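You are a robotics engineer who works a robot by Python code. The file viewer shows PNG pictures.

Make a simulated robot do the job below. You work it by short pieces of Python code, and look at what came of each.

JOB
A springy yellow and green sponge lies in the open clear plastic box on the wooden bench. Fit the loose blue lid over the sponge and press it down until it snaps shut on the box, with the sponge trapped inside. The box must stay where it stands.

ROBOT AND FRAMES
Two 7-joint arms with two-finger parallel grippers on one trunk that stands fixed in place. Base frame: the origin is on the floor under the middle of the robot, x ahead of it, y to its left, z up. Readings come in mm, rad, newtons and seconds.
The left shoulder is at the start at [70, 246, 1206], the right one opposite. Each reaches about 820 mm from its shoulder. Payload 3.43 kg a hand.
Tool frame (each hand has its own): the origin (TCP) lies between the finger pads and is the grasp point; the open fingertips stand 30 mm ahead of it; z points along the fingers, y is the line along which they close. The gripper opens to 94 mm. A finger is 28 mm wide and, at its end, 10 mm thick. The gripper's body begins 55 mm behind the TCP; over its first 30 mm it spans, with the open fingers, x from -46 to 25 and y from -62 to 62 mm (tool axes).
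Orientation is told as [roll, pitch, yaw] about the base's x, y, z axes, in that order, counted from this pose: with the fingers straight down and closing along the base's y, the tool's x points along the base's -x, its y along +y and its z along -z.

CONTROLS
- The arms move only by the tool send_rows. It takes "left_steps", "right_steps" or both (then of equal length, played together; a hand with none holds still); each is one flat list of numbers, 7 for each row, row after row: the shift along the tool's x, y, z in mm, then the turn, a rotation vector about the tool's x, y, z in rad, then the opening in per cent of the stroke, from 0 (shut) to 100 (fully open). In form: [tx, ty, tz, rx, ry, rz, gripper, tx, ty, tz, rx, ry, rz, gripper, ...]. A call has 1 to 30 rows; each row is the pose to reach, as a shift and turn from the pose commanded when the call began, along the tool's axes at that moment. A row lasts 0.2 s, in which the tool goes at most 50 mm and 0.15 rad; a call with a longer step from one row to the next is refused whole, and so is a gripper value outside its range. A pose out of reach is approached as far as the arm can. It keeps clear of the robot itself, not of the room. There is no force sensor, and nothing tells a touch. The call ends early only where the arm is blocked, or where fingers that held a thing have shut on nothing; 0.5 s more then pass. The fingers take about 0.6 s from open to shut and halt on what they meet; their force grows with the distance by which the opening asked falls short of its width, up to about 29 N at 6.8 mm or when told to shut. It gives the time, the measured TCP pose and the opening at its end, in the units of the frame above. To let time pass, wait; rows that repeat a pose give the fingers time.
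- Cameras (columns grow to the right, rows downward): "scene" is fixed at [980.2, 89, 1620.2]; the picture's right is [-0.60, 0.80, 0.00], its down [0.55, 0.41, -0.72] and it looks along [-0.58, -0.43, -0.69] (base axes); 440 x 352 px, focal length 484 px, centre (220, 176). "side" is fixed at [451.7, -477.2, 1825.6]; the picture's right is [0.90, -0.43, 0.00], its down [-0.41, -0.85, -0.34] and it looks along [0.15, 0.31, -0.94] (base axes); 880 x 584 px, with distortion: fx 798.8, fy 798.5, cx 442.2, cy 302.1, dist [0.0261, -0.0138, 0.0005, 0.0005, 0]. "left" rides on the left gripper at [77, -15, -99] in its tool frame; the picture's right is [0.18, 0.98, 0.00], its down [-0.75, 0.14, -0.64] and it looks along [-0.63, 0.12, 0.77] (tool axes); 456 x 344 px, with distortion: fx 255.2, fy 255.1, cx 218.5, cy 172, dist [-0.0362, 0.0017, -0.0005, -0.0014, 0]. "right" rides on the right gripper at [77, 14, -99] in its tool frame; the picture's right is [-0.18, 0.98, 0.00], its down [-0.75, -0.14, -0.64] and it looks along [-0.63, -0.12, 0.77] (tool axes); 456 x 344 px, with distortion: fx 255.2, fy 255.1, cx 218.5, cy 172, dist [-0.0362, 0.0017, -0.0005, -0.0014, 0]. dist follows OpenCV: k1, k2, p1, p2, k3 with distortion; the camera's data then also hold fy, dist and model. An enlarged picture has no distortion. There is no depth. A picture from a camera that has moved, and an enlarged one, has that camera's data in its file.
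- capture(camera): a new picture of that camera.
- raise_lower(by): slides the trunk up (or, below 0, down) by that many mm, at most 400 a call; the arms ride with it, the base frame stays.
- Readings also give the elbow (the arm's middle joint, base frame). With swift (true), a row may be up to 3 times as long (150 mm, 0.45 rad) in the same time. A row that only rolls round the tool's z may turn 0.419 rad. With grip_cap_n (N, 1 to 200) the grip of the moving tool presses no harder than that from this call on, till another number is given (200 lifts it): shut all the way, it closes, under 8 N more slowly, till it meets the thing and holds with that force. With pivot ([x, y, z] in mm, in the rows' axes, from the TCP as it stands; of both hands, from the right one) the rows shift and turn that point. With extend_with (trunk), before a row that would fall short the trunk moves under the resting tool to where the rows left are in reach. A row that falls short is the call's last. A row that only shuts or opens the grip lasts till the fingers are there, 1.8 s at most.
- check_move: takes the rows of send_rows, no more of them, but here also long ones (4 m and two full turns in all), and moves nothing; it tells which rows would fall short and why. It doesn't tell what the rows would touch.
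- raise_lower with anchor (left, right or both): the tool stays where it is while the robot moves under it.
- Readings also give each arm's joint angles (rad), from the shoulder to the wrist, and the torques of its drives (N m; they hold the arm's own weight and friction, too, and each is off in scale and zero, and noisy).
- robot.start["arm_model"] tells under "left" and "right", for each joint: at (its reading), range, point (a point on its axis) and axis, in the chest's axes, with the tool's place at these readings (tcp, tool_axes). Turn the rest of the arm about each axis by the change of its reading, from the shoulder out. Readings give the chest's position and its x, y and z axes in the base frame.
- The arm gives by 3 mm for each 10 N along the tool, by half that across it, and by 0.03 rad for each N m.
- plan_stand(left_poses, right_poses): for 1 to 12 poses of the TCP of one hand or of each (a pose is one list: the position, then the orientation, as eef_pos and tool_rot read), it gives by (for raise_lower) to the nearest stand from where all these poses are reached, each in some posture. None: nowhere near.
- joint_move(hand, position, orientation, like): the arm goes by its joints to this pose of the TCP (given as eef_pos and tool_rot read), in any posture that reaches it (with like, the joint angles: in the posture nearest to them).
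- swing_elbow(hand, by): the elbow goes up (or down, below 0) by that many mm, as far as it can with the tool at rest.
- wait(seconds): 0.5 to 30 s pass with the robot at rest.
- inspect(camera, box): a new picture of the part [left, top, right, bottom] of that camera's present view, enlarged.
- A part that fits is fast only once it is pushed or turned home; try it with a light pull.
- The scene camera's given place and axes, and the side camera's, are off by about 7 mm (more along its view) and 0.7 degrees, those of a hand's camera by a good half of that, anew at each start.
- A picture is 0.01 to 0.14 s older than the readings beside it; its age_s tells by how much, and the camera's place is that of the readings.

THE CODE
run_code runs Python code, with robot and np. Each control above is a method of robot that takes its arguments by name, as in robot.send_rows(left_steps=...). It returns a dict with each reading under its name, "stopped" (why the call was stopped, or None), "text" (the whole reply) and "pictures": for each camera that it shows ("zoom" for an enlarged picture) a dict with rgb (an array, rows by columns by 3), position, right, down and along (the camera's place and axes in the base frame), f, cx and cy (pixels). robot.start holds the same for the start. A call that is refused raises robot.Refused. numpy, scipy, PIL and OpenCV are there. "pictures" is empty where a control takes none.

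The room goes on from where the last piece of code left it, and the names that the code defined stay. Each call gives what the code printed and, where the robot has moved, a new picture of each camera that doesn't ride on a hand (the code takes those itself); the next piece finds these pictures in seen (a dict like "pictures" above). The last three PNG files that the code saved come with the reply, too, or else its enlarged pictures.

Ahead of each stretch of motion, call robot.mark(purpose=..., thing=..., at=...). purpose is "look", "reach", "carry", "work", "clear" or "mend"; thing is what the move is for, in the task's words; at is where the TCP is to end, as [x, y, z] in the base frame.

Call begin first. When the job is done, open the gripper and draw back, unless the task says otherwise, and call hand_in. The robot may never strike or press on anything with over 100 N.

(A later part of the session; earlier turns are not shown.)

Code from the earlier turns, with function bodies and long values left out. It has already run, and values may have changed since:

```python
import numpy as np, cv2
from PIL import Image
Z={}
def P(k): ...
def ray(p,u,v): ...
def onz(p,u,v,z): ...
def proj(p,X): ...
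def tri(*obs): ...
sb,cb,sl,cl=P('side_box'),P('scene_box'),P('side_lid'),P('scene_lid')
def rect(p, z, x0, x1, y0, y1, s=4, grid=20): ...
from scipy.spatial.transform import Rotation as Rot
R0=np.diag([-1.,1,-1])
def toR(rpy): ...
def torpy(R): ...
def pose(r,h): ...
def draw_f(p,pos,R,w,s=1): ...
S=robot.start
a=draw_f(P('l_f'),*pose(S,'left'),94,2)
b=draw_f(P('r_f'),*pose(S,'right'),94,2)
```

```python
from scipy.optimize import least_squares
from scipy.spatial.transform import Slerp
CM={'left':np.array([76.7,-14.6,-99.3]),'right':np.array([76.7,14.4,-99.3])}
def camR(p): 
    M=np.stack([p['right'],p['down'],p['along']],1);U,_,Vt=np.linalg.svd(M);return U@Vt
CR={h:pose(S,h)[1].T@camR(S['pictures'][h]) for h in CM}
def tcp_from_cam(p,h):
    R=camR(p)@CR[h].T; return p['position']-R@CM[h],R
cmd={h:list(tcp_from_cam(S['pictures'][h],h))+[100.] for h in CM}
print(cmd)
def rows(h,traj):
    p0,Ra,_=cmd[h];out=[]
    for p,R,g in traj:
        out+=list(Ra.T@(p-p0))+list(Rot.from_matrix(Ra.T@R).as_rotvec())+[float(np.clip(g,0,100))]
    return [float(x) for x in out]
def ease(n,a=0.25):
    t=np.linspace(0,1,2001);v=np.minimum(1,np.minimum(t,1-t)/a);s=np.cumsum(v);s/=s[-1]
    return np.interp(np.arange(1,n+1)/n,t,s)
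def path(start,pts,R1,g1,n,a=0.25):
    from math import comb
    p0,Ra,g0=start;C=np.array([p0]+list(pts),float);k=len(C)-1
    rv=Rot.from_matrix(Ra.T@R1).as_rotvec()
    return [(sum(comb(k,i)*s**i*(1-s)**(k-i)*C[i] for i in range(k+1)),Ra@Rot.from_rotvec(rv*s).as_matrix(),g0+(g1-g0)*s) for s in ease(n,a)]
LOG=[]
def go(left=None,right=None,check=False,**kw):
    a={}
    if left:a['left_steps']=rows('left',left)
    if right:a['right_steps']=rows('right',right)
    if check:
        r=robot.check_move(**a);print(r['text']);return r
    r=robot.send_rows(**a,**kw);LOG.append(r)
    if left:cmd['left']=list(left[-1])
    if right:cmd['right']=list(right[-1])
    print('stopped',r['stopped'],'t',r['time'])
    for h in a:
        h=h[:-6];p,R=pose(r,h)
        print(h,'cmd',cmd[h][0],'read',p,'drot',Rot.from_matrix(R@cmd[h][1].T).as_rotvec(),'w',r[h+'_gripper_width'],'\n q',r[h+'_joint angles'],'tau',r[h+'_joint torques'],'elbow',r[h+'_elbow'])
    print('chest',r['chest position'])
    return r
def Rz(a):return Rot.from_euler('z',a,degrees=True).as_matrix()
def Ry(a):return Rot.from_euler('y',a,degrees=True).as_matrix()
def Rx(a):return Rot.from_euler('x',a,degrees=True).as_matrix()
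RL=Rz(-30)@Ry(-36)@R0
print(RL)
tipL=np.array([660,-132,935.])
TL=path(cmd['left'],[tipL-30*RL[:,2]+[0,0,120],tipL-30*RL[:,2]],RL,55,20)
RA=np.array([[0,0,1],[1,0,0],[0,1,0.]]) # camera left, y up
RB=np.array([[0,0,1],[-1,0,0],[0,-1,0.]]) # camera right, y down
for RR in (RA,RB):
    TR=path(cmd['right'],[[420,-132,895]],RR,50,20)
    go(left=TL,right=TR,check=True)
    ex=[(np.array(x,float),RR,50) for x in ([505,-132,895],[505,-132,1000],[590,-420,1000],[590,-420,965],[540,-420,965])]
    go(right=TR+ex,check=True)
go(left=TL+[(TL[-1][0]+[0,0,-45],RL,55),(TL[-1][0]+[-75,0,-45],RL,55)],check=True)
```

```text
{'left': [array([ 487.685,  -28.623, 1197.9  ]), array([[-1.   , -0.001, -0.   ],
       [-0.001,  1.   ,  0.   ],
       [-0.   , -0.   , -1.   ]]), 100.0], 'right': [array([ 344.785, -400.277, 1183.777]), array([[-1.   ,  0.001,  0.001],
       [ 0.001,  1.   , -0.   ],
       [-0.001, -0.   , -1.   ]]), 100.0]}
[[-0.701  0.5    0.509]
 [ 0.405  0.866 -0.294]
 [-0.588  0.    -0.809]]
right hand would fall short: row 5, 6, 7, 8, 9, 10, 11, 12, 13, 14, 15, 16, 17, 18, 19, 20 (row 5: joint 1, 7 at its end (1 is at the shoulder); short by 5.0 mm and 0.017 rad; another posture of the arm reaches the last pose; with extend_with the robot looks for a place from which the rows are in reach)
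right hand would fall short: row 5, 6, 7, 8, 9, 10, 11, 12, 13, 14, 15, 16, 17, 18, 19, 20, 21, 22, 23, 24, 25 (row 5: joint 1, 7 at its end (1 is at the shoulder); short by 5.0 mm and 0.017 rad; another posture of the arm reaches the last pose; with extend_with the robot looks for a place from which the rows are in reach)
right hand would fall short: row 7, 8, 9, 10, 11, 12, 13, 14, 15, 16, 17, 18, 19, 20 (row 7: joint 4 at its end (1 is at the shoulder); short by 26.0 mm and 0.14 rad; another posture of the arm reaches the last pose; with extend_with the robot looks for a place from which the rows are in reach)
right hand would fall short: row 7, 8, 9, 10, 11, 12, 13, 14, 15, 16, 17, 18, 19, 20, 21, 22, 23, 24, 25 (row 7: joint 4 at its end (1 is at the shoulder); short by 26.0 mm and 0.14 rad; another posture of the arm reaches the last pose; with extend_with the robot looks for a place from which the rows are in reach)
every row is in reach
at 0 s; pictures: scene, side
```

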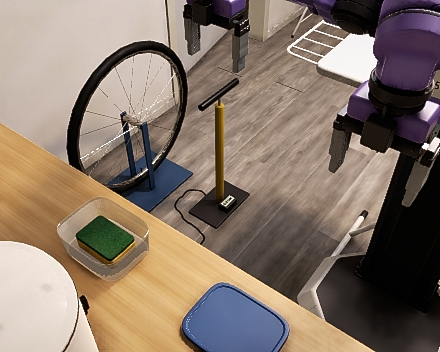

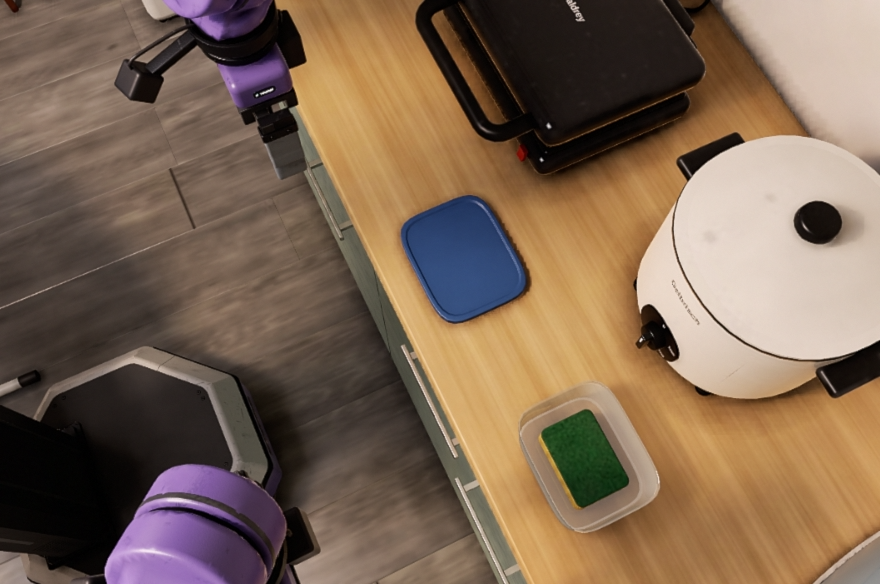

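```python
AM=S['arm_model']
def rod(a,t):
    K=np.array([[0,-a[2],a[1]],[a[2],0,-a[0]],[-a[1],a[0],0]]);return np.eye(3)+np.sin(t)*K+(1-np.cos(t))*K@K
def fk(h,q,cz=1206.3):
    m=AM[h];R=np.eye(3);t=np.zeros(3);pts=[]
    for i in range(7):
        a=np.array(m['axis'][i]);a=a/np.linalg.norm(a);c=np.array(m['point'][i])
        pts.append(R@c+t+[0,0,cz])
        Ri=rod(a,q[i]-m['at'][i]);t=R@(c-Ri@c)+t;R=R@Ri
    return R@np.array(m['tcp'])+t+[0,0,cz],R@np.array(m['tool_axes']).T,np.array(pts)
def ik(h,p,R,q0,w=1e-3,cz=1206.3):
    rg=np.array(AM[h]['range'])
    def f(q):
        a,b,_=fk(h,q,cz);return np.r_[(a-p)/200,Rot.from_matrix(b@R.T).as_rotvec(),w*(q-q0)]
    r=least_squares(f,np.clip(q0,rg[:,0]+1e-3,rg[:,1]-1e-3),bounds=(rg[:,0],rg[:,1]),max_nfev=60)
    return r.x,np.linalg.norm(r.fun[:6])
rng=np.random.default_rng(0)
rg=np.array(AM['right']['range']);qr=np.array(S['right_joint angles'])
print(qr)
for nm,RR in (('A',RA),('B',RB)):
    sols=[]
    for i in range(30):
        q,e=ik('right',np.array([505,-132,895.]),RR,rng.uniform(rg[:,0],rg[:,1]) if i else qr)
        if e<1e-3:sols.append((np.linalg.norm(q-qr),q))
    sols.sort(key=lambda s:s[0])
    for d,q in sols:print(nm,round(d,2),q,fk('right',q)[2][3].round())
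```

```text
[2.365 1.623 1.33  2.131 0.586 2.829 2.457]
A 3.13 [ 1.77  -0.401  0.099  1.902 -0.313  2.122  0.882] [ 336. -130. 1230.]
A 3.35 [ 1.565  0.262  0.512  1.902 -1.02   2.212  0.213] [ 353. -307. 1179.]
A 3.57 [ 1.242  0.604  0.919  1.902 -1.263  1.96  -0.003] [ 302. -391. 1108.]
A 3.71 [ 1.034  0.701  1.159  1.902 -1.331  1.808 -0.059] [ 269. -412. 1074.]
A 3.72 [ 1.019  0.706  1.176  1.902 -1.335  1.798 -0.062] [ 267. -413. 1072.]
A 3.88 [ 0.802  0.752  1.42   1.902 -1.384  1.651 -0.098] [ 233. -422. 1042.]
A 4.09 [ 0.564  0.755  1.686  1.902 -1.428  1.492 -0.127] [ 196. -423. 1013.]
A 4.29 [ 0.362  0.72   1.912  1.902 -1.463  1.346 -0.147] [ 163. -416.  989.]
A 4.58 [ 0.122  0.622  2.187  1.902 -1.51   1.138 -0.166] [ 117. -395.  961.]
A 4.8 [-0.03   0.512  2.368  1.902 -1.548  0.968 -0.174] [  83. -370.  943.]
A 6.91 [ 1.77  -0.401  0.099  1.902 -1.995 -2.122 -0.8  ] [ 336. -130. 1230.]
A 7.08 [ 0.863  0.744  1.352  1.902  2.799 -1.692 -2.202] [ 243. -421. 1050.]
A 7.17 [ 0.205  0.665  2.09   1.902  2.319 -1.216 -2.631] [ 134. -405.  971.]
A 7.23 [ 0.011  0.547  2.318  1.902  2.15  -1.019 -2.769] [  93. -378.  948.]
A 7.3 [-0.185  0.336  2.565  1.902  1.92  -0.739 -2.931] [  43. -326.  928.]
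A 7.45 [ 1.426  0.451  0.696  1.902 -2.862 -2.106 -1.616] [ 333. -355. 1145.]
A 7.45 [ 1.426  0.451  0.696  1.902 -2.862 -2.106 -1.616] [ 333. -355. 1145.]
B 3.35 [ 0.44   0.738  1.823  1.902 -1.449  1.405  3.002] [ 176. -420.  998.]
B 3.35 [ 0.44   0.738  1.824  1.902 -1.449  1.405  3.002] [ 176. -420.  998.]
B 3.36 [ 0.44   0.738  1.824  1.902 -1.45   1.404  3.002] [ 176. -420.  998.]
B 3.57 [ 0.267  0.69   2.019  1.902 -1.481  1.27   2.987] [ 146. -410.  978.]
B 5.42 [ 0.138  0.631  2.168  1.902  2.264 -1.153  0.464] [ 121. -397.  963.]
B 5.42 [ 0.292  0.699  1.992  1.902  2.385 -1.29   0.567] [ 150. -412.  981.]
B 5.43 [ 0.331  0.712  1.947  1.902  2.414 -1.322  0.592] [ 157. -414.  986.]
B 5.44 [ 1.77  -0.401  0.099  1.902 -0.313  2.122 -2.259] [ 336. -130. 1230.]
B 5.44 [ 1.77  -0.401  0.099  1.902 -0.313  2.122 -2.259] [ 336. -130. 1230.]
B 5.44 [ 0.443  0.739  1.82   1.902  2.495 -1.407  0.663] [ 177. -420.  999.]
B 5.45 [ 0.515  0.75   1.74   1.902  2.545 -1.458  0.708] [ 188. -422. 1007.]
B 5.5 [ 0.73   0.758  1.5    1.902  2.698 -1.604  0.847] [ 222. -424. 1033.]
B 5.58 [ 0.942  0.728  1.264  1.902  2.862 -1.745  0.998] [ 255. -418. 1061.]
B 5.58 [ 0.942  0.728  1.264  1.902  2.862 -1.745  0.998] [ 255. -418. 1061.]
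B 5.58 [ 0.942  0.728  1.264  1.902  2.862 -1.745  0.998] [ 255. -418. 1061.]
B 5.7 [ 1.696 -0.042  0.301  1.902 -0.729  2.25  -2.655] [ 360. -225. 1214.]
B 6.22 [ 1.65   0.088  0.383  1.902 -2.385 -2.253  1.98 ] [ 361. -260. 1202.]
B 6.31 [ 1.426  0.451  0.696  1.902 -2.862 -2.106  1.525] [ 333. -355. 1145.]
at 0 s; pictures: none, as the robot has not moved
```

```python
pre=np.array([440,-134,897.])
qg,e=ik('right',pre,RA,np.array([1.0,0.7,1.2,1.9,-1.33,1.8,-0.06]));print(qg,e)
TR=[]
for s in ease(22):
    q=qr+(qg-qr)*s;p,R,pts=fk('right',q);TR.append((p,R,100-50*s));print(p.round(),R[:,2],R[:,0],pts[3].round())
r=go(right=TR,check=True)
```

```text
[ 0.906  0.773  1.17   2.056 -1.535  1.951 -0.206] 6.402620518055926e-07
[ 347. -401. 1182.] [ 0.002 -0.016 -1.   ] [-1.    -0.016 -0.002] [  85. -537. 1212.]
[ 353. -405. 1176.] [ 0.002 -0.059 -0.998] [-0.998 -0.061  0.001] [  89. -536. 1214.]
[ 363. -412. 1167.] [ 0.003 -0.131 -0.991] [-0.99  -0.138  0.015] [  94. -536. 1218.]
[ 376. -421. 1155.] [ 0.006 -0.23  -0.973] [-0.967 -0.248  0.052] [ 102. -535. 1222.]
[ 392. -432. 1140.] [ 0.016 -0.352 -0.936] [-0.915 -0.383  0.129] [ 113. -533. 1227.]
[ 411. -442. 1124.] [ 0.038 -0.487 -0.873] [-0.814 -0.521  0.255] [ 128. -530. 1229.]
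[ 431. -449. 1109.] [ 0.077 -0.607 -0.791] [-0.669 -0.62   0.41 ] [ 143. -527. 1230.]
[ 450. -451. 1094.] [ 0.133 -0.704 -0.698] [-0.486 -0.66   0.573] [ 158. -523. 1228.]
[ 468. -448. 1079.] [ 0.206 -0.774 -0.599] [-0.278 -0.633  0.722] [ 174. -518. 1223.]
[ 485. -440. 1063.] [ 0.294 -0.814 -0.5  ] [-0.061 -0.538  0.84 ] [ 188. -512. 1216.]
[ 500. -425. 1047.] [ 0.395 -0.824 -0.406] [ 0.143 -0.382  0.913] [ 202. -505. 1206.]
[ 513. -405. 1028.] [ 0.502 -0.803 -0.321] [ 0.314 -0.177  0.933] [ 214. -498. 1193.]
[ 521. -378. 1009.] [ 0.61  -0.753 -0.248] [0.436 0.058 0.898] [ 225. -491. 1179.]
[ 525. -347.  988.] [ 0.714 -0.675 -0.186] [0.496 0.3   0.815] [ 234. -482. 1163.]
[ 523. -311.  967.] [ 0.808 -0.573 -0.137] [0.493 0.528 0.692] [ 241. -473. 1145.]
[ 515. -272.  947.] [ 0.886 -0.453 -0.098] [0.43  0.722 0.542] [ 245. -464. 1125.]
[ 500. -231.  929.] [ 0.944 -0.323 -0.067] [0.323 0.866 0.381] [ 247. -454. 1105.]
[ 482. -196.  915.] [ 0.977 -0.207 -0.043] [0.212 0.947 0.242] [ 247. -445. 1088.]
[ 465. -169.  906.] [ 0.993 -0.116 -0.025] [0.119 0.984 0.134] [ 245. -438. 1075.]
[ 452. -149.  901.] [ 0.999 -0.051 -0.011] [0.052 0.997 0.059] [ 243. -433. 1065.]
[ 443. -138.  898.] [ 1.    -0.013 -0.003] [0.013 1.    0.015] [ 241. -430. 1060.]
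[ 440. -134.  897.] [ 1.  0. -0.] [-0.  1.  0.] [ 241. -429. 1058.]
right hand would fall short: row 15, 16, 17, 18, 19, 20, 21, 22 (row 15: joint 3, 7 at its end (1 is at the shoulder); short by 20.0 mm and 2.845 rad; another posture of the arm reaches the last pose; with extend_with the robot looks for a place from which the rows are in reach)
at 0 s; pictures: scene, side
```

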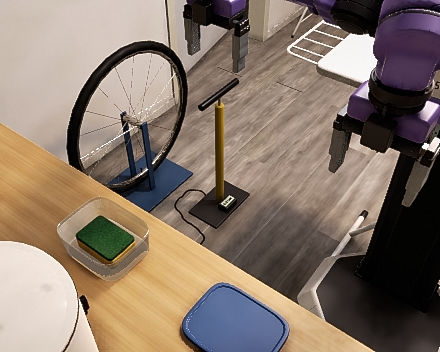

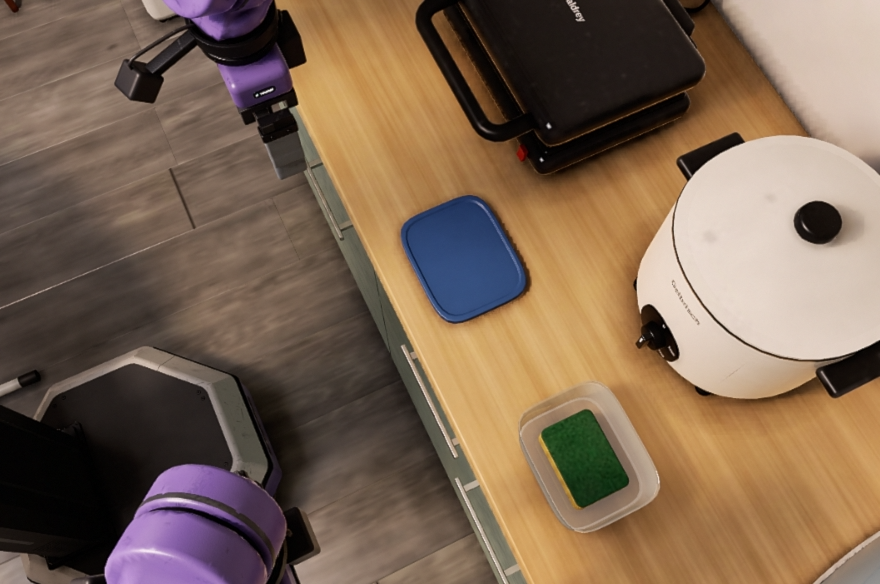

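```python
def ik_q1(h,p,R,q0,q1,cz=1206.3):
    def f(x):
        q=np.r_[q1,x];a,b,_=fk(h,q,cz);return np.r_[(a-p)/200,Rot.from_matrix(b@R.T).as_rotvec()]
    r=least_squares(f,q0[1:]);return np.r_[q1,r.x],np.linalg.norm(r.fun)
qB=np.array([0.44,0.738,1.823,1.902,-1.449,1.405,3.002])
for nm,p in (('pre',[450,-132,897]),('pinch',[505,-132,897]),('lift',[505,-132,990]),('place',[590,-420,965])):
  for yaw in (-15,0,15,30):
    print(nm,yaw,end=': ')
    for q1 in (0.0,0.4,0.8,1.2):
        q,e=ik_q1('right',np.array(p,float),Rz(yaw)@RB,qB,q1)
        print(q.round(2) if e<1e-3 else None,end=' ')
    print()
```

```text
pre -15: [ 0.    0.5   2.16  1.95 -1.76  1.53  2.74] [ 0.4   0.64  1.74  1.95 -1.69  1.93  2.68] [ 0.8   0.62  1.33  1.95 -1.63  2.28  2.65] [ 1.2   0.45  0.9   1.95 -2.43  3.6   1.76] 
pre 0: [ 0.    0.69  2.16  2.03 -1.62  1.24  2.95] [ 0.4   0.8   1.73  2.03 -1.57  1.56  2.94] [ 0.8   0.79  1.31  2.03 -1.52  1.84  2.95] [ 1.2   0.63  0.87  2.03 -1.45  2.16  2.98] 
pre 15: [ 0.    0.85  2.19  2.07 -1.58  0.91  3.22] [ 0.4   0.95  1.75  2.07 -1.54  1.19  3.22] [ 0.8   0.94  1.32  2.07 -1.51  1.42  3.23] [ 1.2   0.81  0.87  2.07 -1.46  1.7   3.26] 
pre 30: [ 0.    0.96  2.26  2.05 -1.74  0.59  3.65] [ 0.4   1.06  1.8   2.05 -1.67  0.84  3.6 ] [ 0.8   1.06  1.36  2.05 -1.62  1.04  3.58] [ 1.2   0.96  0.91  2.05 -1.58  1.28  3.57] 
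pinch -15: [ 0.    0.35  2.34  1.82 -1.69  1.29  2.79] [ 0.4   0.57  1.88  1.82 -1.56  1.72  2.76] [ 0.8   0.6   1.44  1.82 -1.45  2.05  2.79] [ 1.2   0.47  0.99  1.82 -1.28  2.34  2.88] 
pinch 0: [ 0.    0.54  2.33  1.91 -1.53  1.01  2.96] [ 0.4   0.73  1.87  1.91 -1.45  1.37  2.99] [ 0.8   0.76  1.43  1.91 -1.38  1.65  3.04] [ 1.2   0.63  0.97  1.91 -1.28  1.92  3.12] 
pinch 15: [ 0.    0.69  2.37  1.94 -1.48  0.68  3.22] [ 0.4   0.87  1.89  1.94 -1.44  1.01  3.27] [ 0.8   0.89  1.44  1.94 -1.4   1.25  3.31] [ 1.2   0.79  0.98  1.94 -1.34  1.51  3.37] 
pinch 30: [ 0.    0.78  2.44  1.91 -1.79  0.34  3.78] [ 0.4   0.96  1.94  1.91 -1.63  0.67  3.69] [ 0.8   0.99  1.48  1.91 -1.57  0.9   3.68] [ 1.2   0.91  1.01  1.91 -1.51  1.14  3.69] 
lift -15: [ 0.    0.32  2.41  2.08 -1.54  1.3   2.46] [ 0.4   0.6   2.02  2.08 -1.48  1.75  2.49] [ 0.8   0.68  1.63  2.08 -1.41  2.05  2.54] [ 1.2   0.64  1.24  2.08 -1.32  2.31  2.62] 
lift 0: [ 0.    0.55  2.43  2.17 -1.27  1.04  2.6 ] [ 0.4   0.79  2.02  2.17 -1.27  1.39  2.73] [ 0.8   0.86  1.62  2.17 -1.24  1.62  2.82] [ 1.2   0.82  1.21  2.17 -1.19  1.82  2.91] 
lift 15: [ 0.    0.74  2.49  2.2  -1.04  0.72  2.78] [ 0.4   0.96  2.05  2.2  -1.14  0.99  2.99] [ 0.8   1.02  1.63  2.2  -1.16  1.18  3.1 ] [ 1.2   0.99  1.21  2.2  -1.16  1.35  3.19] 
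lift 30: [ 0.    0.86  2.56  2.17 -0.89  0.33  2.98] [ 0.4   1.08  2.11  2.17 -1.17  0.59  3.35] [ 0.8   1.14  1.67  2.17 -1.24  0.75  3.46] [ 1.2   1.12  1.24  2.17 -1.27  0.91  3.54] 
place -15: [ 0.    0.98  2.77  1.81 -1.08  0.8   3.19] [ 0.4   1.22  2.21  1.81 -1.08  1.03  3.37] [ 0.8   1.28  1.74  1.81 -1.06  1.14  3.44] [ 1.2   1.27  1.28  1.81 -1.04  1.22  3.5 ] 
place 0: [ 0.    1.16  2.71  1.76 -1.32  0.55  3.74] [ 0.4   1.32  2.19  1.76 -1.32  0.73  3.82] [ 0.8   1.36  1.73  1.76 -1.31  0.83  3.86] [ 1.2   1.35  1.28  1.76 -1.3   0.9   3.89] 
place 15: [ 0.    1.19  2.74  1.64 -2.22  0.4   4.73] [ 0.4   1.35  2.2   1.64 -1.95  0.58  4.52] [ 0.8   1.38  1.74  1.64 -1.87  0.67  4.47] [ 1.2   1.38  1.28  1.64 -1.81  0.75  4.44] 
place 30: [ 0.    0.96  3.02  1.45 -3.65  0.67  5.8 ] [ 0.4   1.29  2.28  1.45 -2.77  0.71  5.21] [ 0.8   1.34  1.78  1.45 -2.56  0.78  5.06] [ 1.2   1.34  1.3   1.45 -2.42  0.85  4.96]
at 0 s; pictures: none, as the robot has not moved
```

```python
def rows(h,traj):
    p0,Ra,_=cmd[h];out=[];prev=np.zeros(3)
    for p,R,g in traj:
        rv=Rot.from_matrix(Ra.T@R).as_rotvec();n=np.linalg.norm(rv)
        if n>1e-6:
            alt=rv*(n-2*np.pi)/n
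            if np.linalg.norm(alt-prev)<np.linalg.norm(rv-prev):rv=alt
        prev=rv
        out+=list(Ra.T@(p-p0))+list(rv)+[float(np.clip(g,0,100))]
    return [float(x) for x in out]
def steps(h,traj):
    T=[cmd[h]]+list(traj)
    return np.array([[np.linalg.norm(b[0]-a[0]),Rot.from_matrix(a[1].T@b[1]).magnitude()] for a,b in zip(T,T[1:])])
pre=np.array([435,-134,897.])
qg,e=ik('right',pre,RA,np.array([1.0,0.7,1.2,1.9,-1.33,1.8,-0.06]));print(qg,e)
ss=np.linspace(0,1,201);F=[fk('right',qr+(qg-qr)*s) for s in ss]
ang=np.r_[0,np.cumsum([Rot.from_matrix(a[1].T@b[1]).magnitude() for a,b in zip(F,F[1:])])];print(ang[-1])
TR=[]
for u in ease(30,0.04):
    s=np.interp(u*ang[-1],ang,ss);p,R,_=fk('right',qr+(qg-qr)*s)
    lin=cmd['right'][0]+(pre-cmd['right'][0])*u
    TR.append((0.55*p+0.45*lin,R,100-50*u))
TR[-1]=(pre,RA,50)
print(steps('right',TR).max(0)); print(np.array([t[0] for t in TR])[::3])
TL=path(cmd['left'],[tipL-30*RL[:,2]+[0,0,120],tipL-30*RL[:,2]],RL,55,30)
r=go(left=TL,right=TR,check=True)
```

```text
[ 0.895  0.777  1.17   2.065 -1.552  1.962 -0.217] 6.973746303351981e-07
4.359141973171042
[23.577  0.151]
[[ 348.693 -400.541 1178.693]
 [ 374.036 -402.598 1145.739]
 [ 396.519 -399.261 1116.778]
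 [ 417.541 -389.118 1089.758]
 [ 437.081 -371.357 1062.775]
 [ 454.057 -345.513 1034.461]
 [ 466.592 -311.389 1004.125]
 [ 472.141 -269.056  971.932]
 [ 467.57  -218.942  939.194]
 [ 449.245 -162.097  908.863]]
every row is in reach
at 0 s; pictures: scene, side
```

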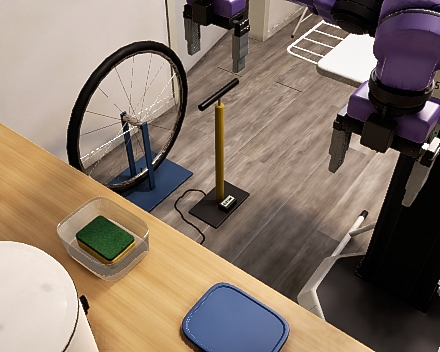

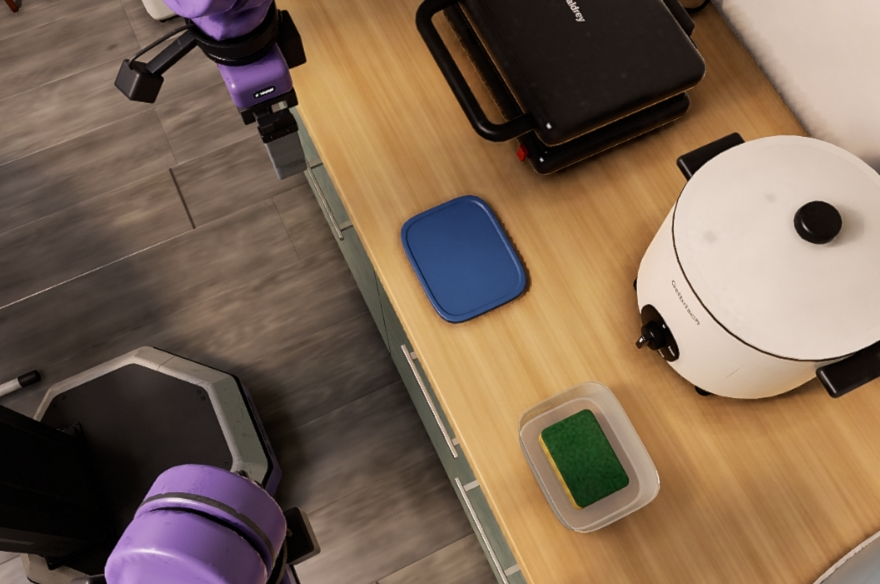

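```python
TR=[]
for u in ease(30,0.015):
    s=np.interp(u*ang[-1],ang,ss);p,R,_=fk('right',qr+(qg-qr)*s)
    lin=cmd['right'][0]+(pre-cmd['right'][0])*u
    TR.append((0.55*p+0.45*lin,R,100-55*u))
TR[-1]=(pre,RA,45)
print(steps('right',TR).max(0),steps('left',TL).max(0))
robot.mark(purpose='reach',thing='blue lid',at=[float(x) for x in TL[-1][0]])
r1=go(left=TL,right=TR)
for c in ['left','right']:
    Z[c+'1']=robot.capture(camera=c)
    Image.fromarray(P(c+'1')['rgb']).resize((912,688),Image.LANCZOS).save(c+'.png')
    print(c,tcp_from_cam(P(c+'1'),c)[0])
```

```text
[23.125  0.148] [16.918  0.036]
stopped None t 6.5
left cmd [ 644.729 -123.183  959.271] read [ 645.6 -123.8  956.9] drot [ 0.001  0.003 -0.001] w 51.8 
 q [1.888, -0.326, 0.597, 0.963, -0.822, -0.52, 0.731] tau [18.67, 3.91, 2.66, -6.38, 0.03, 0.2, -0.12] elbow [335.4, 140.5, 1262.3]
right cmd [ 435. -134.  897.] read [ 435.2 -133.5  893.5] drot [-0.002 -0.003 -0.001] w 41.9 
 q [1.723, -0.375, 0.176, 2.059, -0.579, 2.522, 0.6] tau [15.34, 0.32, 0.65, 0.95, 0.05, 0.42, 0.04] elbow [337.8, -136.4, 1219.3]
chest [1.2, 0.6, 1204.1]
left [ 645.057 -121.617  958.645]
right [ 433.771 -131.724  892.712]
at 7 s; pictures: scene, side, left.png, right.png
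```

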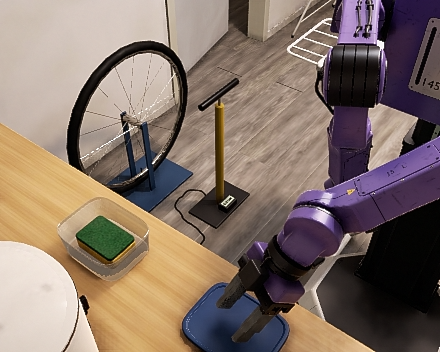

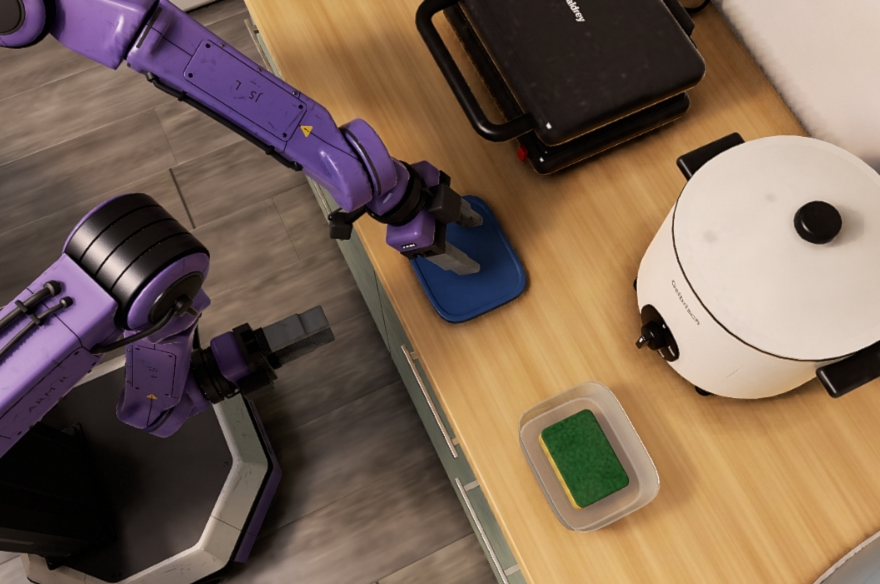

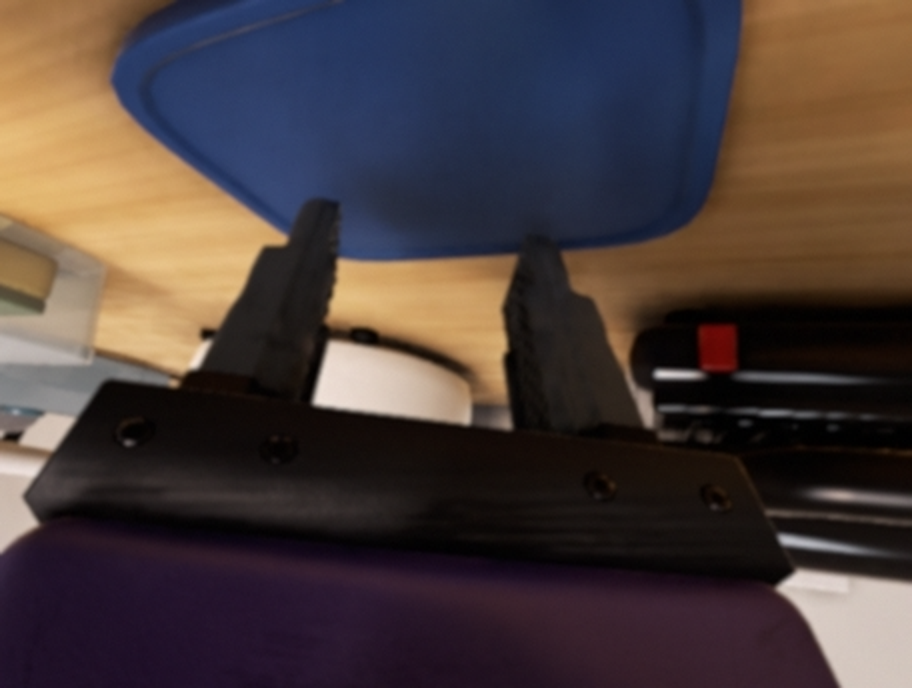

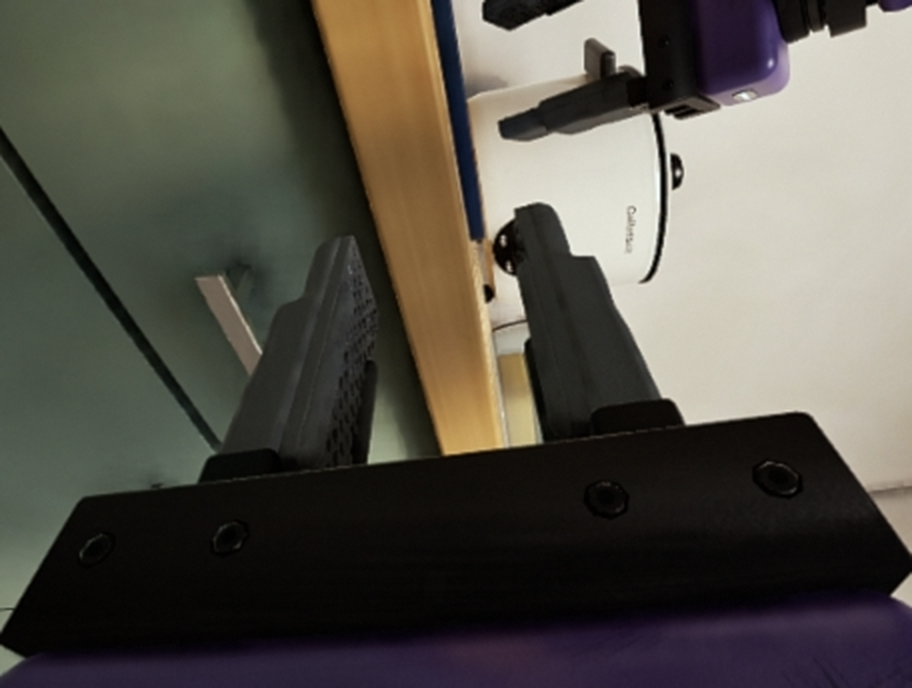

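```python
Z['r1a']=robot.inspect(camera='right',box=[170,0,350,136])
Z['r1b']=robot.inspect(camera='right',box=[150,95,330,231])
Z['s1l']=robot.inspect(camera='side',box=[390,180,540,290])
Z['s1r']=robot.inspect(camera='side',box=[220,280,370,380])
Z['c1l']=robot.inspect(camera='scene',box=[195,272,295,352])
def up(k,s=2):return cv2.resize(P(k)['rgb'],None,fx=s,fy=s,interpolation=cv2.INTER_CUBIC)
def gam(im,g=0.7):return (255*(im/255.)**g).astype(np.uint8)
Image.fromarray(gam(np.hstack([up('r1a'),up('r1b')]))).save('a.png')
Image.fromarray(gam(np.hstack([draw_f(P('s1l'),*pose(r1,'left'),51.8),draw_f(P('s1r'),*pose(r1,'right'),42)]))).save('b.png')
Image.fromarray(gam(draw_f(P('c1l'),*pose(r1,'left'),51.8,2))).save('c.png')
print(P('r1a')['position'],P('right1')['position'])
for h in CM:print(fk(h,r1[h+'_joint angles'])[0],fk(h,S[h+'_joint angles'])[0])
print(r1['text'])
```

```text
[334.6 -54.8 906.8] [334.6 -54.8 906.8]
[ 645.344 -123.572  959.488] [ 487.659  -28.102 1196.79 ]
[ 435.145 -132.598  896.726] [ 344.577 -399.664 1183.863]
time: 6.5
left_eef_pos: [645.6, -123.8, 956.9]
left_tool_rot: [-0.001, -0.625, -0.524]
left_gripper_width: 51.8
left_joint angles: [1.888, -0.326, 0.597, 0.963, -0.822, -0.52, 0.731]
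left_joint torques: [18.67, 3.91, 2.66, -6.38, 0.03, 0.2, -0.12]
left_elbow: [335.4, 140.5, 1262.3]
right_eef_pos: [435.2, -133.5, 893.5]
right_tool_rot: [1.574, -0.002, -1.572]
right_gripper_width: 41.9
right_joint angles: [1.723, -0.375, 0.176, 2.059, -0.579, 2.522, 0.6]
right_joint torques: [15.34, 0.32, 0.65, 0.95, 0.05, 0.42, 0.04]
right_elbow: [337.8, -136.4, 1219.3]
left joints allow a turn about the tool's z of: [3.84, -0.698]
right joints allow a turn about the tool's z of: [3.142, -3.665]
trunk travel left (down, up): [-786.0, 54.0]
chest position: [1.2, 0.6, 1204.1]
chest axes: [[1.0, 0.0, -0.0001], [0.0, 1.0, -0.0001], [0.0001, 0.0001, 1.0]]
at 7 s; pictures: a.png, b.png, c.png
```

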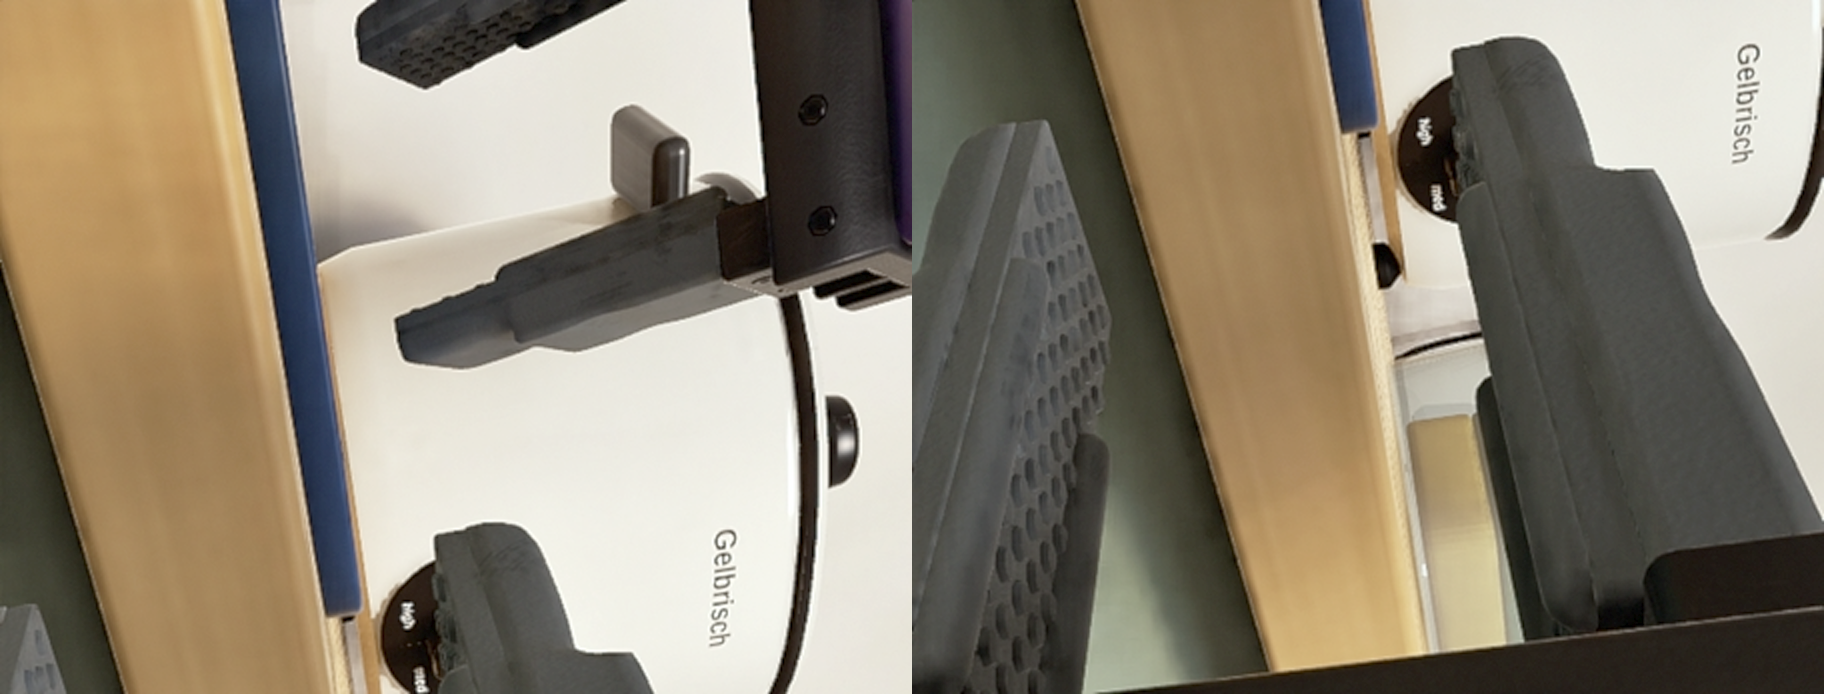

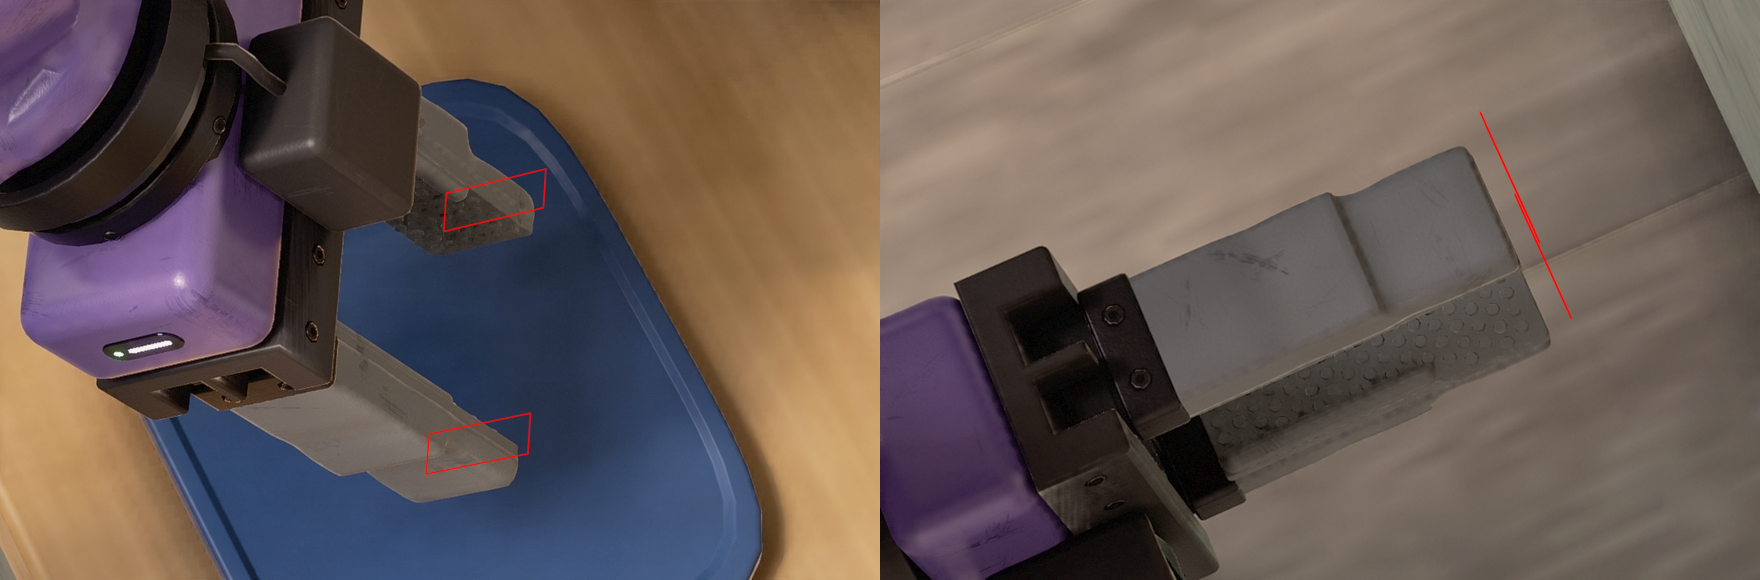

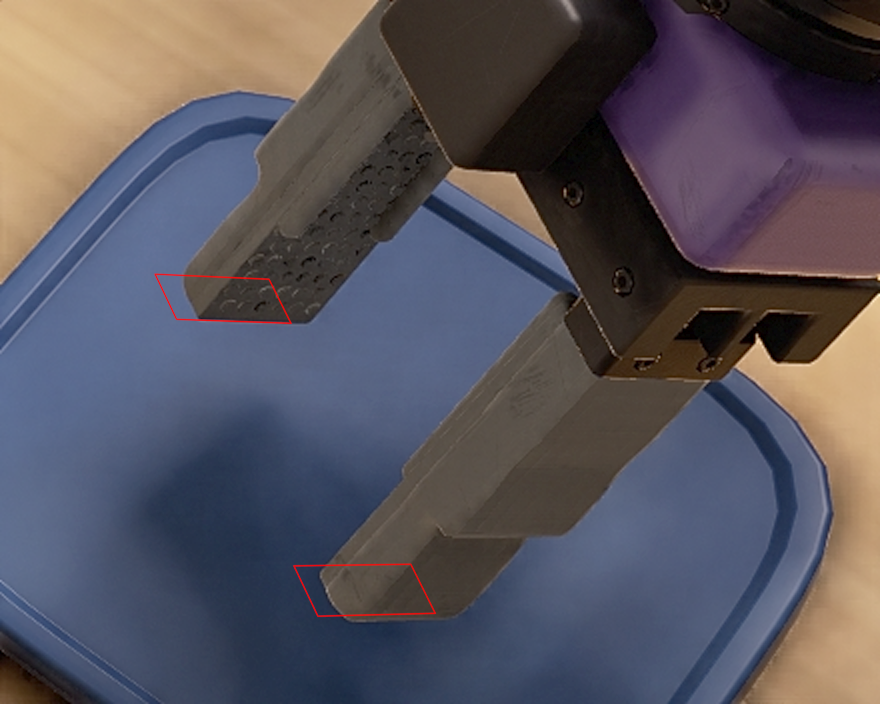

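```python
import scipy.ndimage as ndi
def subpix_edges(score,thr,minarea=500,step=6,excl=None):
    sc=ndi.gaussian_filter(score.astype(float),1.0)
    m=ndi.binary_fill_holes(sc>thr).astype(np.uint8)
    cs,_=cv2.findContours(m,cv2.RETR_EXTERNAL,cv2.CHAIN_APPROX_NONE)
    c=np.vstack([k[:,0] for k in cs if cv2.contourArea(k)>minarea]).astype(float)[::step]
    ms=ndi.gaussian_filter(m.astype(float),2);gy,gx=np.gradient(ms)
    n=-np.stack([gx[c[:,1].astype(int),c[:,0].astype(int)],gy[c[:,1].astype(int),c[:,0].astype(int)]],1);n/=np.linalg.norm(n,axis=1)[:,None]+1e-9
    H,W=score.shape;ok=(c[:,0]>3)&(c[:,0]<W-4)&(c[:,1]>3)&(c[:,1]<H-4)
    return (c+0.5*n)[ok]+0.5
def blue(im):
    f=im.astype(float);return (f[...,2]-f[...,0])/(f[...,2]+f[...,0]+10)
def green(im):
    f=im.astype(float);return (f[...,1]-f[...,0])/(f[...,1]+f[...,0]+10)
def sup(a,b,n,N=48):
    t=np.arange(N)*2*np.pi/N;c,s=np.cos(t),np.sin(t)
    return np.stack([a*np.sign(c)*abs(c)**(2/n),b*np.sign(s)*abs(s)**(2/n)],1)
def rrect(a,b,r):
    o=[]
    for k,(sx,sy) in enumerate([(1,1),(-1,1),(-1,-1),(1,-1)]):
        for t in np.linspace(k*np.pi/2,(k+1)*np.pi/2,7):o.append([sx*(a-r)+r*np.cos(t),sy*(b-r)+r*np.sin(t)])
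    return np.array(o)
def ring(xy,z):return np.c_[xy,np.full(len(xy),z)]
def hulld(uv,pts):
    idx=cv2.convexHull(uv.astype(np.float32),returnPoints=False)[:,0];H=uv[idx];E=np.roll(H,-1,0)-H
    N=np.stack([E[:,1],-E[:,0]],1);N/=np.linalg.norm(N,axis=1)[:,None]+1e-12
    if ((H.mean(0)-H[0])@N[0])>0:N=-N
    return (pts@N.T-(H*N).sum(1)).max(1)
def fproj(p,o,Rc,X):
    C=(np.atleast_2d(X)-o)@Rc;x=C[:,:2]/C[:,2:]
    return x*[p['f'],p.get('fy',p['f'])]+[p['cx'],p['cy']]
def undist(p,uv):
    uv=np.atleast_2d(np.array(uv,float))
    if 'dist' not in p:return uv
    K=np.array([[p['f'],0,p['cx']],[0,p['fy'],p['cy']],[0,0,1]])
    return cv2.undistortPoints(uv[:,None],K,np.array(p['dist']),P=K)[:,0]
ST={('left',0):(np.array([487.6,-28.3,1196.6]),pose(S,'left')[1],94),('right',0):(np.array([344.4,-400.1,1183.5]),pose(S,'right')[1],94),
    ('left',1):(np.array([645.3,-123.1,958.5]),pose(r1,'left')[1],51.8),('right',1):(np.array([434.8,-132.8,894.8]),pose(r1,'right')[1],42)}
PIC={'scene_lf':'scene','scene_rf':'scene','l_f':('left',0),'r_f':('right',0),'side_lf':'side','s1l':'side','s1r':'side','c1l':'scene','r1a':('right',1),'r1b':('right',1),
 'left':('left',0),'right':('right',0),'left1':('left',1),'right1':('right',1),'side_lid':'side','scene_lid':'scene','side_box':'side','scene_box':'scene','r_box':('right',0),'l_lid':('left',0)}
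L0,R0_,L1,R1_=('left',0),('right',0),('left',1),('right',1)
FO=[('scene_lf',2,L0,-1,-1,172,425),('scene_lf',2,L0,1,-1,234,352),('scene_lf',2,L0,-1,1,622,632),
('scene_rf',2,R0_,-1,-1,200,474),('scene_rf',2,R0_,1,-1,283,421),('scene_rf',2,R0_,-1,1,579,626),
('l_f',2,L0,1,-1,172,152),('l_f',2,L0,-1,-1,176,289),('l_f',2,L0,1,1,704,246),('l_f',2,L0,-1,1,652,360),
('r_f',2,R0_,1,-1,137,253),('r_f',2,R0_,-1,-1,192,374),('r_f',2,R0_,1,1,704,155),('r_f',2,R0_,-1,1,698,301),
('s1l',1,L1,-1,1,532,234),('s1l',1,L1,1,1,437,256),('s1l',1,L1,-1,-1,518,443),('s1r',1,R1_,-1,-1,670,343),('s1r',1,R1_,-1,1,641,267),
('c1l',2,L1,-1,-1,199,318),('c1l',2,L1,1,-1,308,323),('c1l',2,L1,-1,1,321,570),
('r1a',2,L1,1,1,360,63),('r1a',2,L1,-1,1,425,89),('r1a',2,L1,1,-1,395,318),('r1a',2,R1_,1,1,435,534),
('r1b',2,R1_,1,-1,134,120),('r1b',2,R1_,-1,-1,199,322),('side_lf',1,L0,1,-55.5/47,417,524),('side_lf',1,L0,-1,-55.5/47,564,465)]
SO=[('left',2,L0,0,134,432),('left',2,L0,1,279,449),('left',2,L0,2,599,486),('left',2,L0,3,715,498),('right',2,R0_,0,97,549),('right',2,R0_,1,230,537),('right',2,R0_,2,606,498),('right',2,R0_,3,778,479),('r1a',2,L1,1,812,109),('r1a',2,L1,0,822,219)]
LE={k:undist(P(k),subpix_edges(blue(P(k)['rgb']),t,step=s)) for k,t,s in (('side_lid',0.0,20),('scene_lid',0.0,12),('l_lid',0.1,12),('left1',0.15,12),('r1a',0.15,14))}
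e=LE['r1a'];LE['r1a']=e[e[:,0]<190]
GE={k:subpix_edges(green(P(k)['rgb']),0.1,step=s) for k,s in (('side_box',20),('scene_box',10),('r_box',10))}
e=GE['r_box'];GE['r_box']=e[e[:,1]>180]
PR={'scene':(np.zeros(6),[5,5,9,.008,.008,.008]),'side':(np.zeros(6),[5,5,9,.008,.008,.008]),'left':(np.zeros(6),[3,3,5,.005,.005,.005]),'right':(np.zeros(6),[3,3,5,.005,.005,.005]),
'fs':(np.zeros(4),[.004]*4),
'fing':([13.5,30,0],[.6,.7,.5]),'screw':([22,24,44,-62],[9,9,9,9]),'lid':([646,-131,890,0,62.5,78,5,8],[50,50,50,.1,9,9,3,5]),'sp':([654,-419,925,0,32,47,7,5],[50,50,50,.1,9,9,3,2])}
for k in ST:PR[k]=(np.zeros(6),[.7,.7,.9,.002,.002,.002])
def unpack(x):
    d={};i=0
    for k,(m,s) in PR.items():d[k]=np.array(m,float)+x[i:i+len(m)]*np.array(s);i+=len(m)
    return d
def stp(V,k):
    p,R,w=ST[k];d=V.get(k,np.zeros(6));return p+d[:3],Rot.from_rotvec(d[3:]).as_matrix()@R,w
def cam(V,c):
    if isinstance(c,str):
        p=S['pictures'][c];o,Rc=p['position'],camR(p);n=c
    else:
        t,R,_=stp(V,c);n=c[0];o,Rc=t+R@CM[n],R@CR[n]
    d=V[n];fs=1+V['fs'][['scene','side','left','right'].index(n)]
    return o+Rc@d[:3],Rc@Rot.from_rotvec(d[3:]).as_matrix()@np.diag([fs,fs,1])
def lidpts(l):
    return np.vstack([ring(sup(l[4],l[5],l[6]),0),ring(sup(l[4],l[5],l[6]),l[7]-1),ring(sup(l[4]-1,l[5]-1,l[6]),l[7])])
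EXTRA=[]
def res(x,verbose=False):
    V=unpack(x);C={c:cam(V,c) for c in set(PIC.values())};out={}
    pr=lambda k,X:fproj(P(k),*C[PIC[k]],X)
    o=[]
    for k,s,st,sx,sy,u,v in FO:
        t,R,w=stp(V,st);f=V['fing'];o+=list((pr(k,t+R@[sx*f[0],sy*(w/2+f[2]),f[1]])[0]*s-[u,v])/2.)
    out['f']=np.array(o);o=[]
    for k,s,st,i,u,v in SO:
        t,R,w=stp(V,st);f=V['screw'];o+=list((pr(k,t+R@[f[0],[-f[2],-f[1],f[1],f[2]][i],f[3]])[0]-undist(P(k),[u/s,v/s])[0])*s/1.5)
    out['s']=np.array(o)
    l=V['lid'];X=lidpts(l)@Rz(np.degrees(l[3])).T+l[:3]
    for k,e in LE.items():out['L'+k]=hulld(pr(k,X),e)/2.5
    l=V['sp'];xy=rrect(*l[4:7]);X=np.vstack([ring(xy,0),ring(xy,-l[7])])@Rz(np.degrees(l[3])).T+l[:3]
    for k,e in GE.items():out['G'+k]=hulld(pr(k,X),e)/2.5
    for fn in EXTRA:out.update(fn(V,pr))
    if verbose:return out
    return np.concatenate([x]+list(out.values()))
def solve(x0=None):
    n=sum(len(m) for m,s in PR.values());x=np.zeros(n)
    if x0 is not None:x[:len(x0)]=x0
    def rr(x):
        r=res(x);d=r[n:];return np.r_[r[:n],np.sign(d)*np.sqrt(np.log1p((d/1.5)**2))*1.5]
    return least_squares(rr,x,max_nfev=40,diff_step=None)
sol=solve();V=unpack(sol.x)
for k,v in V.items():print(k,v)
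for k,v in res(sol.x,True).items():print(k,len(v),np.median(abs(v)).round(2),(abs(v)>2).sum())
```

```text
scene [-1.624 -2.533 -1.271 -0.001 -0.003 -0.004]
side [-2.728 -0.911 -1.854  0.006  0.005 -0.004]
left [ 3.814  2.348 -4.904 -0.003 -0.004  0.001]
right [-1.594 -0.498  5.268  0.002  0.002  0.001]
fs [-0.001  0.001 -0.001  0.001]
fing [13.577 29.896  0.807]
screw [ 24.235  21.488  39.188 -63.947]
lid [ 649.806 -129.572  902.05     0.002   61.674   76.979    4.948    7.479]
sp [ 659.735 -415.792  934.534   -0.      31.893   46.956    7.609    4.028]
('left', 0) [ 0.326  0.016 -0.065  0.     0.    -0.   ]
('right', 0) [ 0.096  0.175 -0.315  0.     0.001  0.001]
('left', 1) [ 0.029 -0.049  0.056 -0.001 -0.001 -0.   ]
('right', 1) [-0.406 -0.135  0.221  0.001 -0.    -0.   ]
f 60 0.44 1
s 20 0.2 0
Lside_lid 63 0.18 0
Lscene_lid 53 0.21 0
Ll_lid 100 0.21 29
Lleft1 39 0.25 6
Lr1a 43 0.15 0
Gside_box 40 0.09 0
Gscene_box 65 0.21 26
Gr_box 34 0.11 0
at 7 s; pictures: none, as the robot has not moved
```

```python
def fix(p,c):
    o,Rc=cam(V,c);s=np.linalg.norm(Rc[:,0]);q=dict(p);q.update(position=o,right=Rc[:,0]/s,down=Rc[:,1]/s,along=Rc[:,2],f=p['f']*s)
    if 'fy' in p:q['fy']=p['fy']*s
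    return q
def PF(k):return fix(P(k),PIC[k])
Z['sb2']=robot.inspect(camera='side',box=[510,375,670,535]);PIC['sb2']='side'
Image.fromarray(np.hstack([rect(PF(k),960,580,740,-505,-325,3.4) for k in ('sb2','scene_box','r_box')])).save('b.png')
Image.fromarray(np.hstack([rect(PF('side_lid'),902,520,730,-230,-30),rect(PF('scene_lid'),902,520,730,-230,-30)])).save('a.png')
Z['cb_a']=robot.inspect(camera='scene',box=[50,215,120,290]);PIC['cb_a']='scene'
Z['cb_b']=robot.inspect(camera='scene',box=[85,190,160,260]);PIC['cb_b']='scene'
Image.fromarray(np.hstack([up('cb_a'),up('cb_b')])).save('c.png')
```

```text
at 7 s; pictures: b.png, a.png, c.png
```

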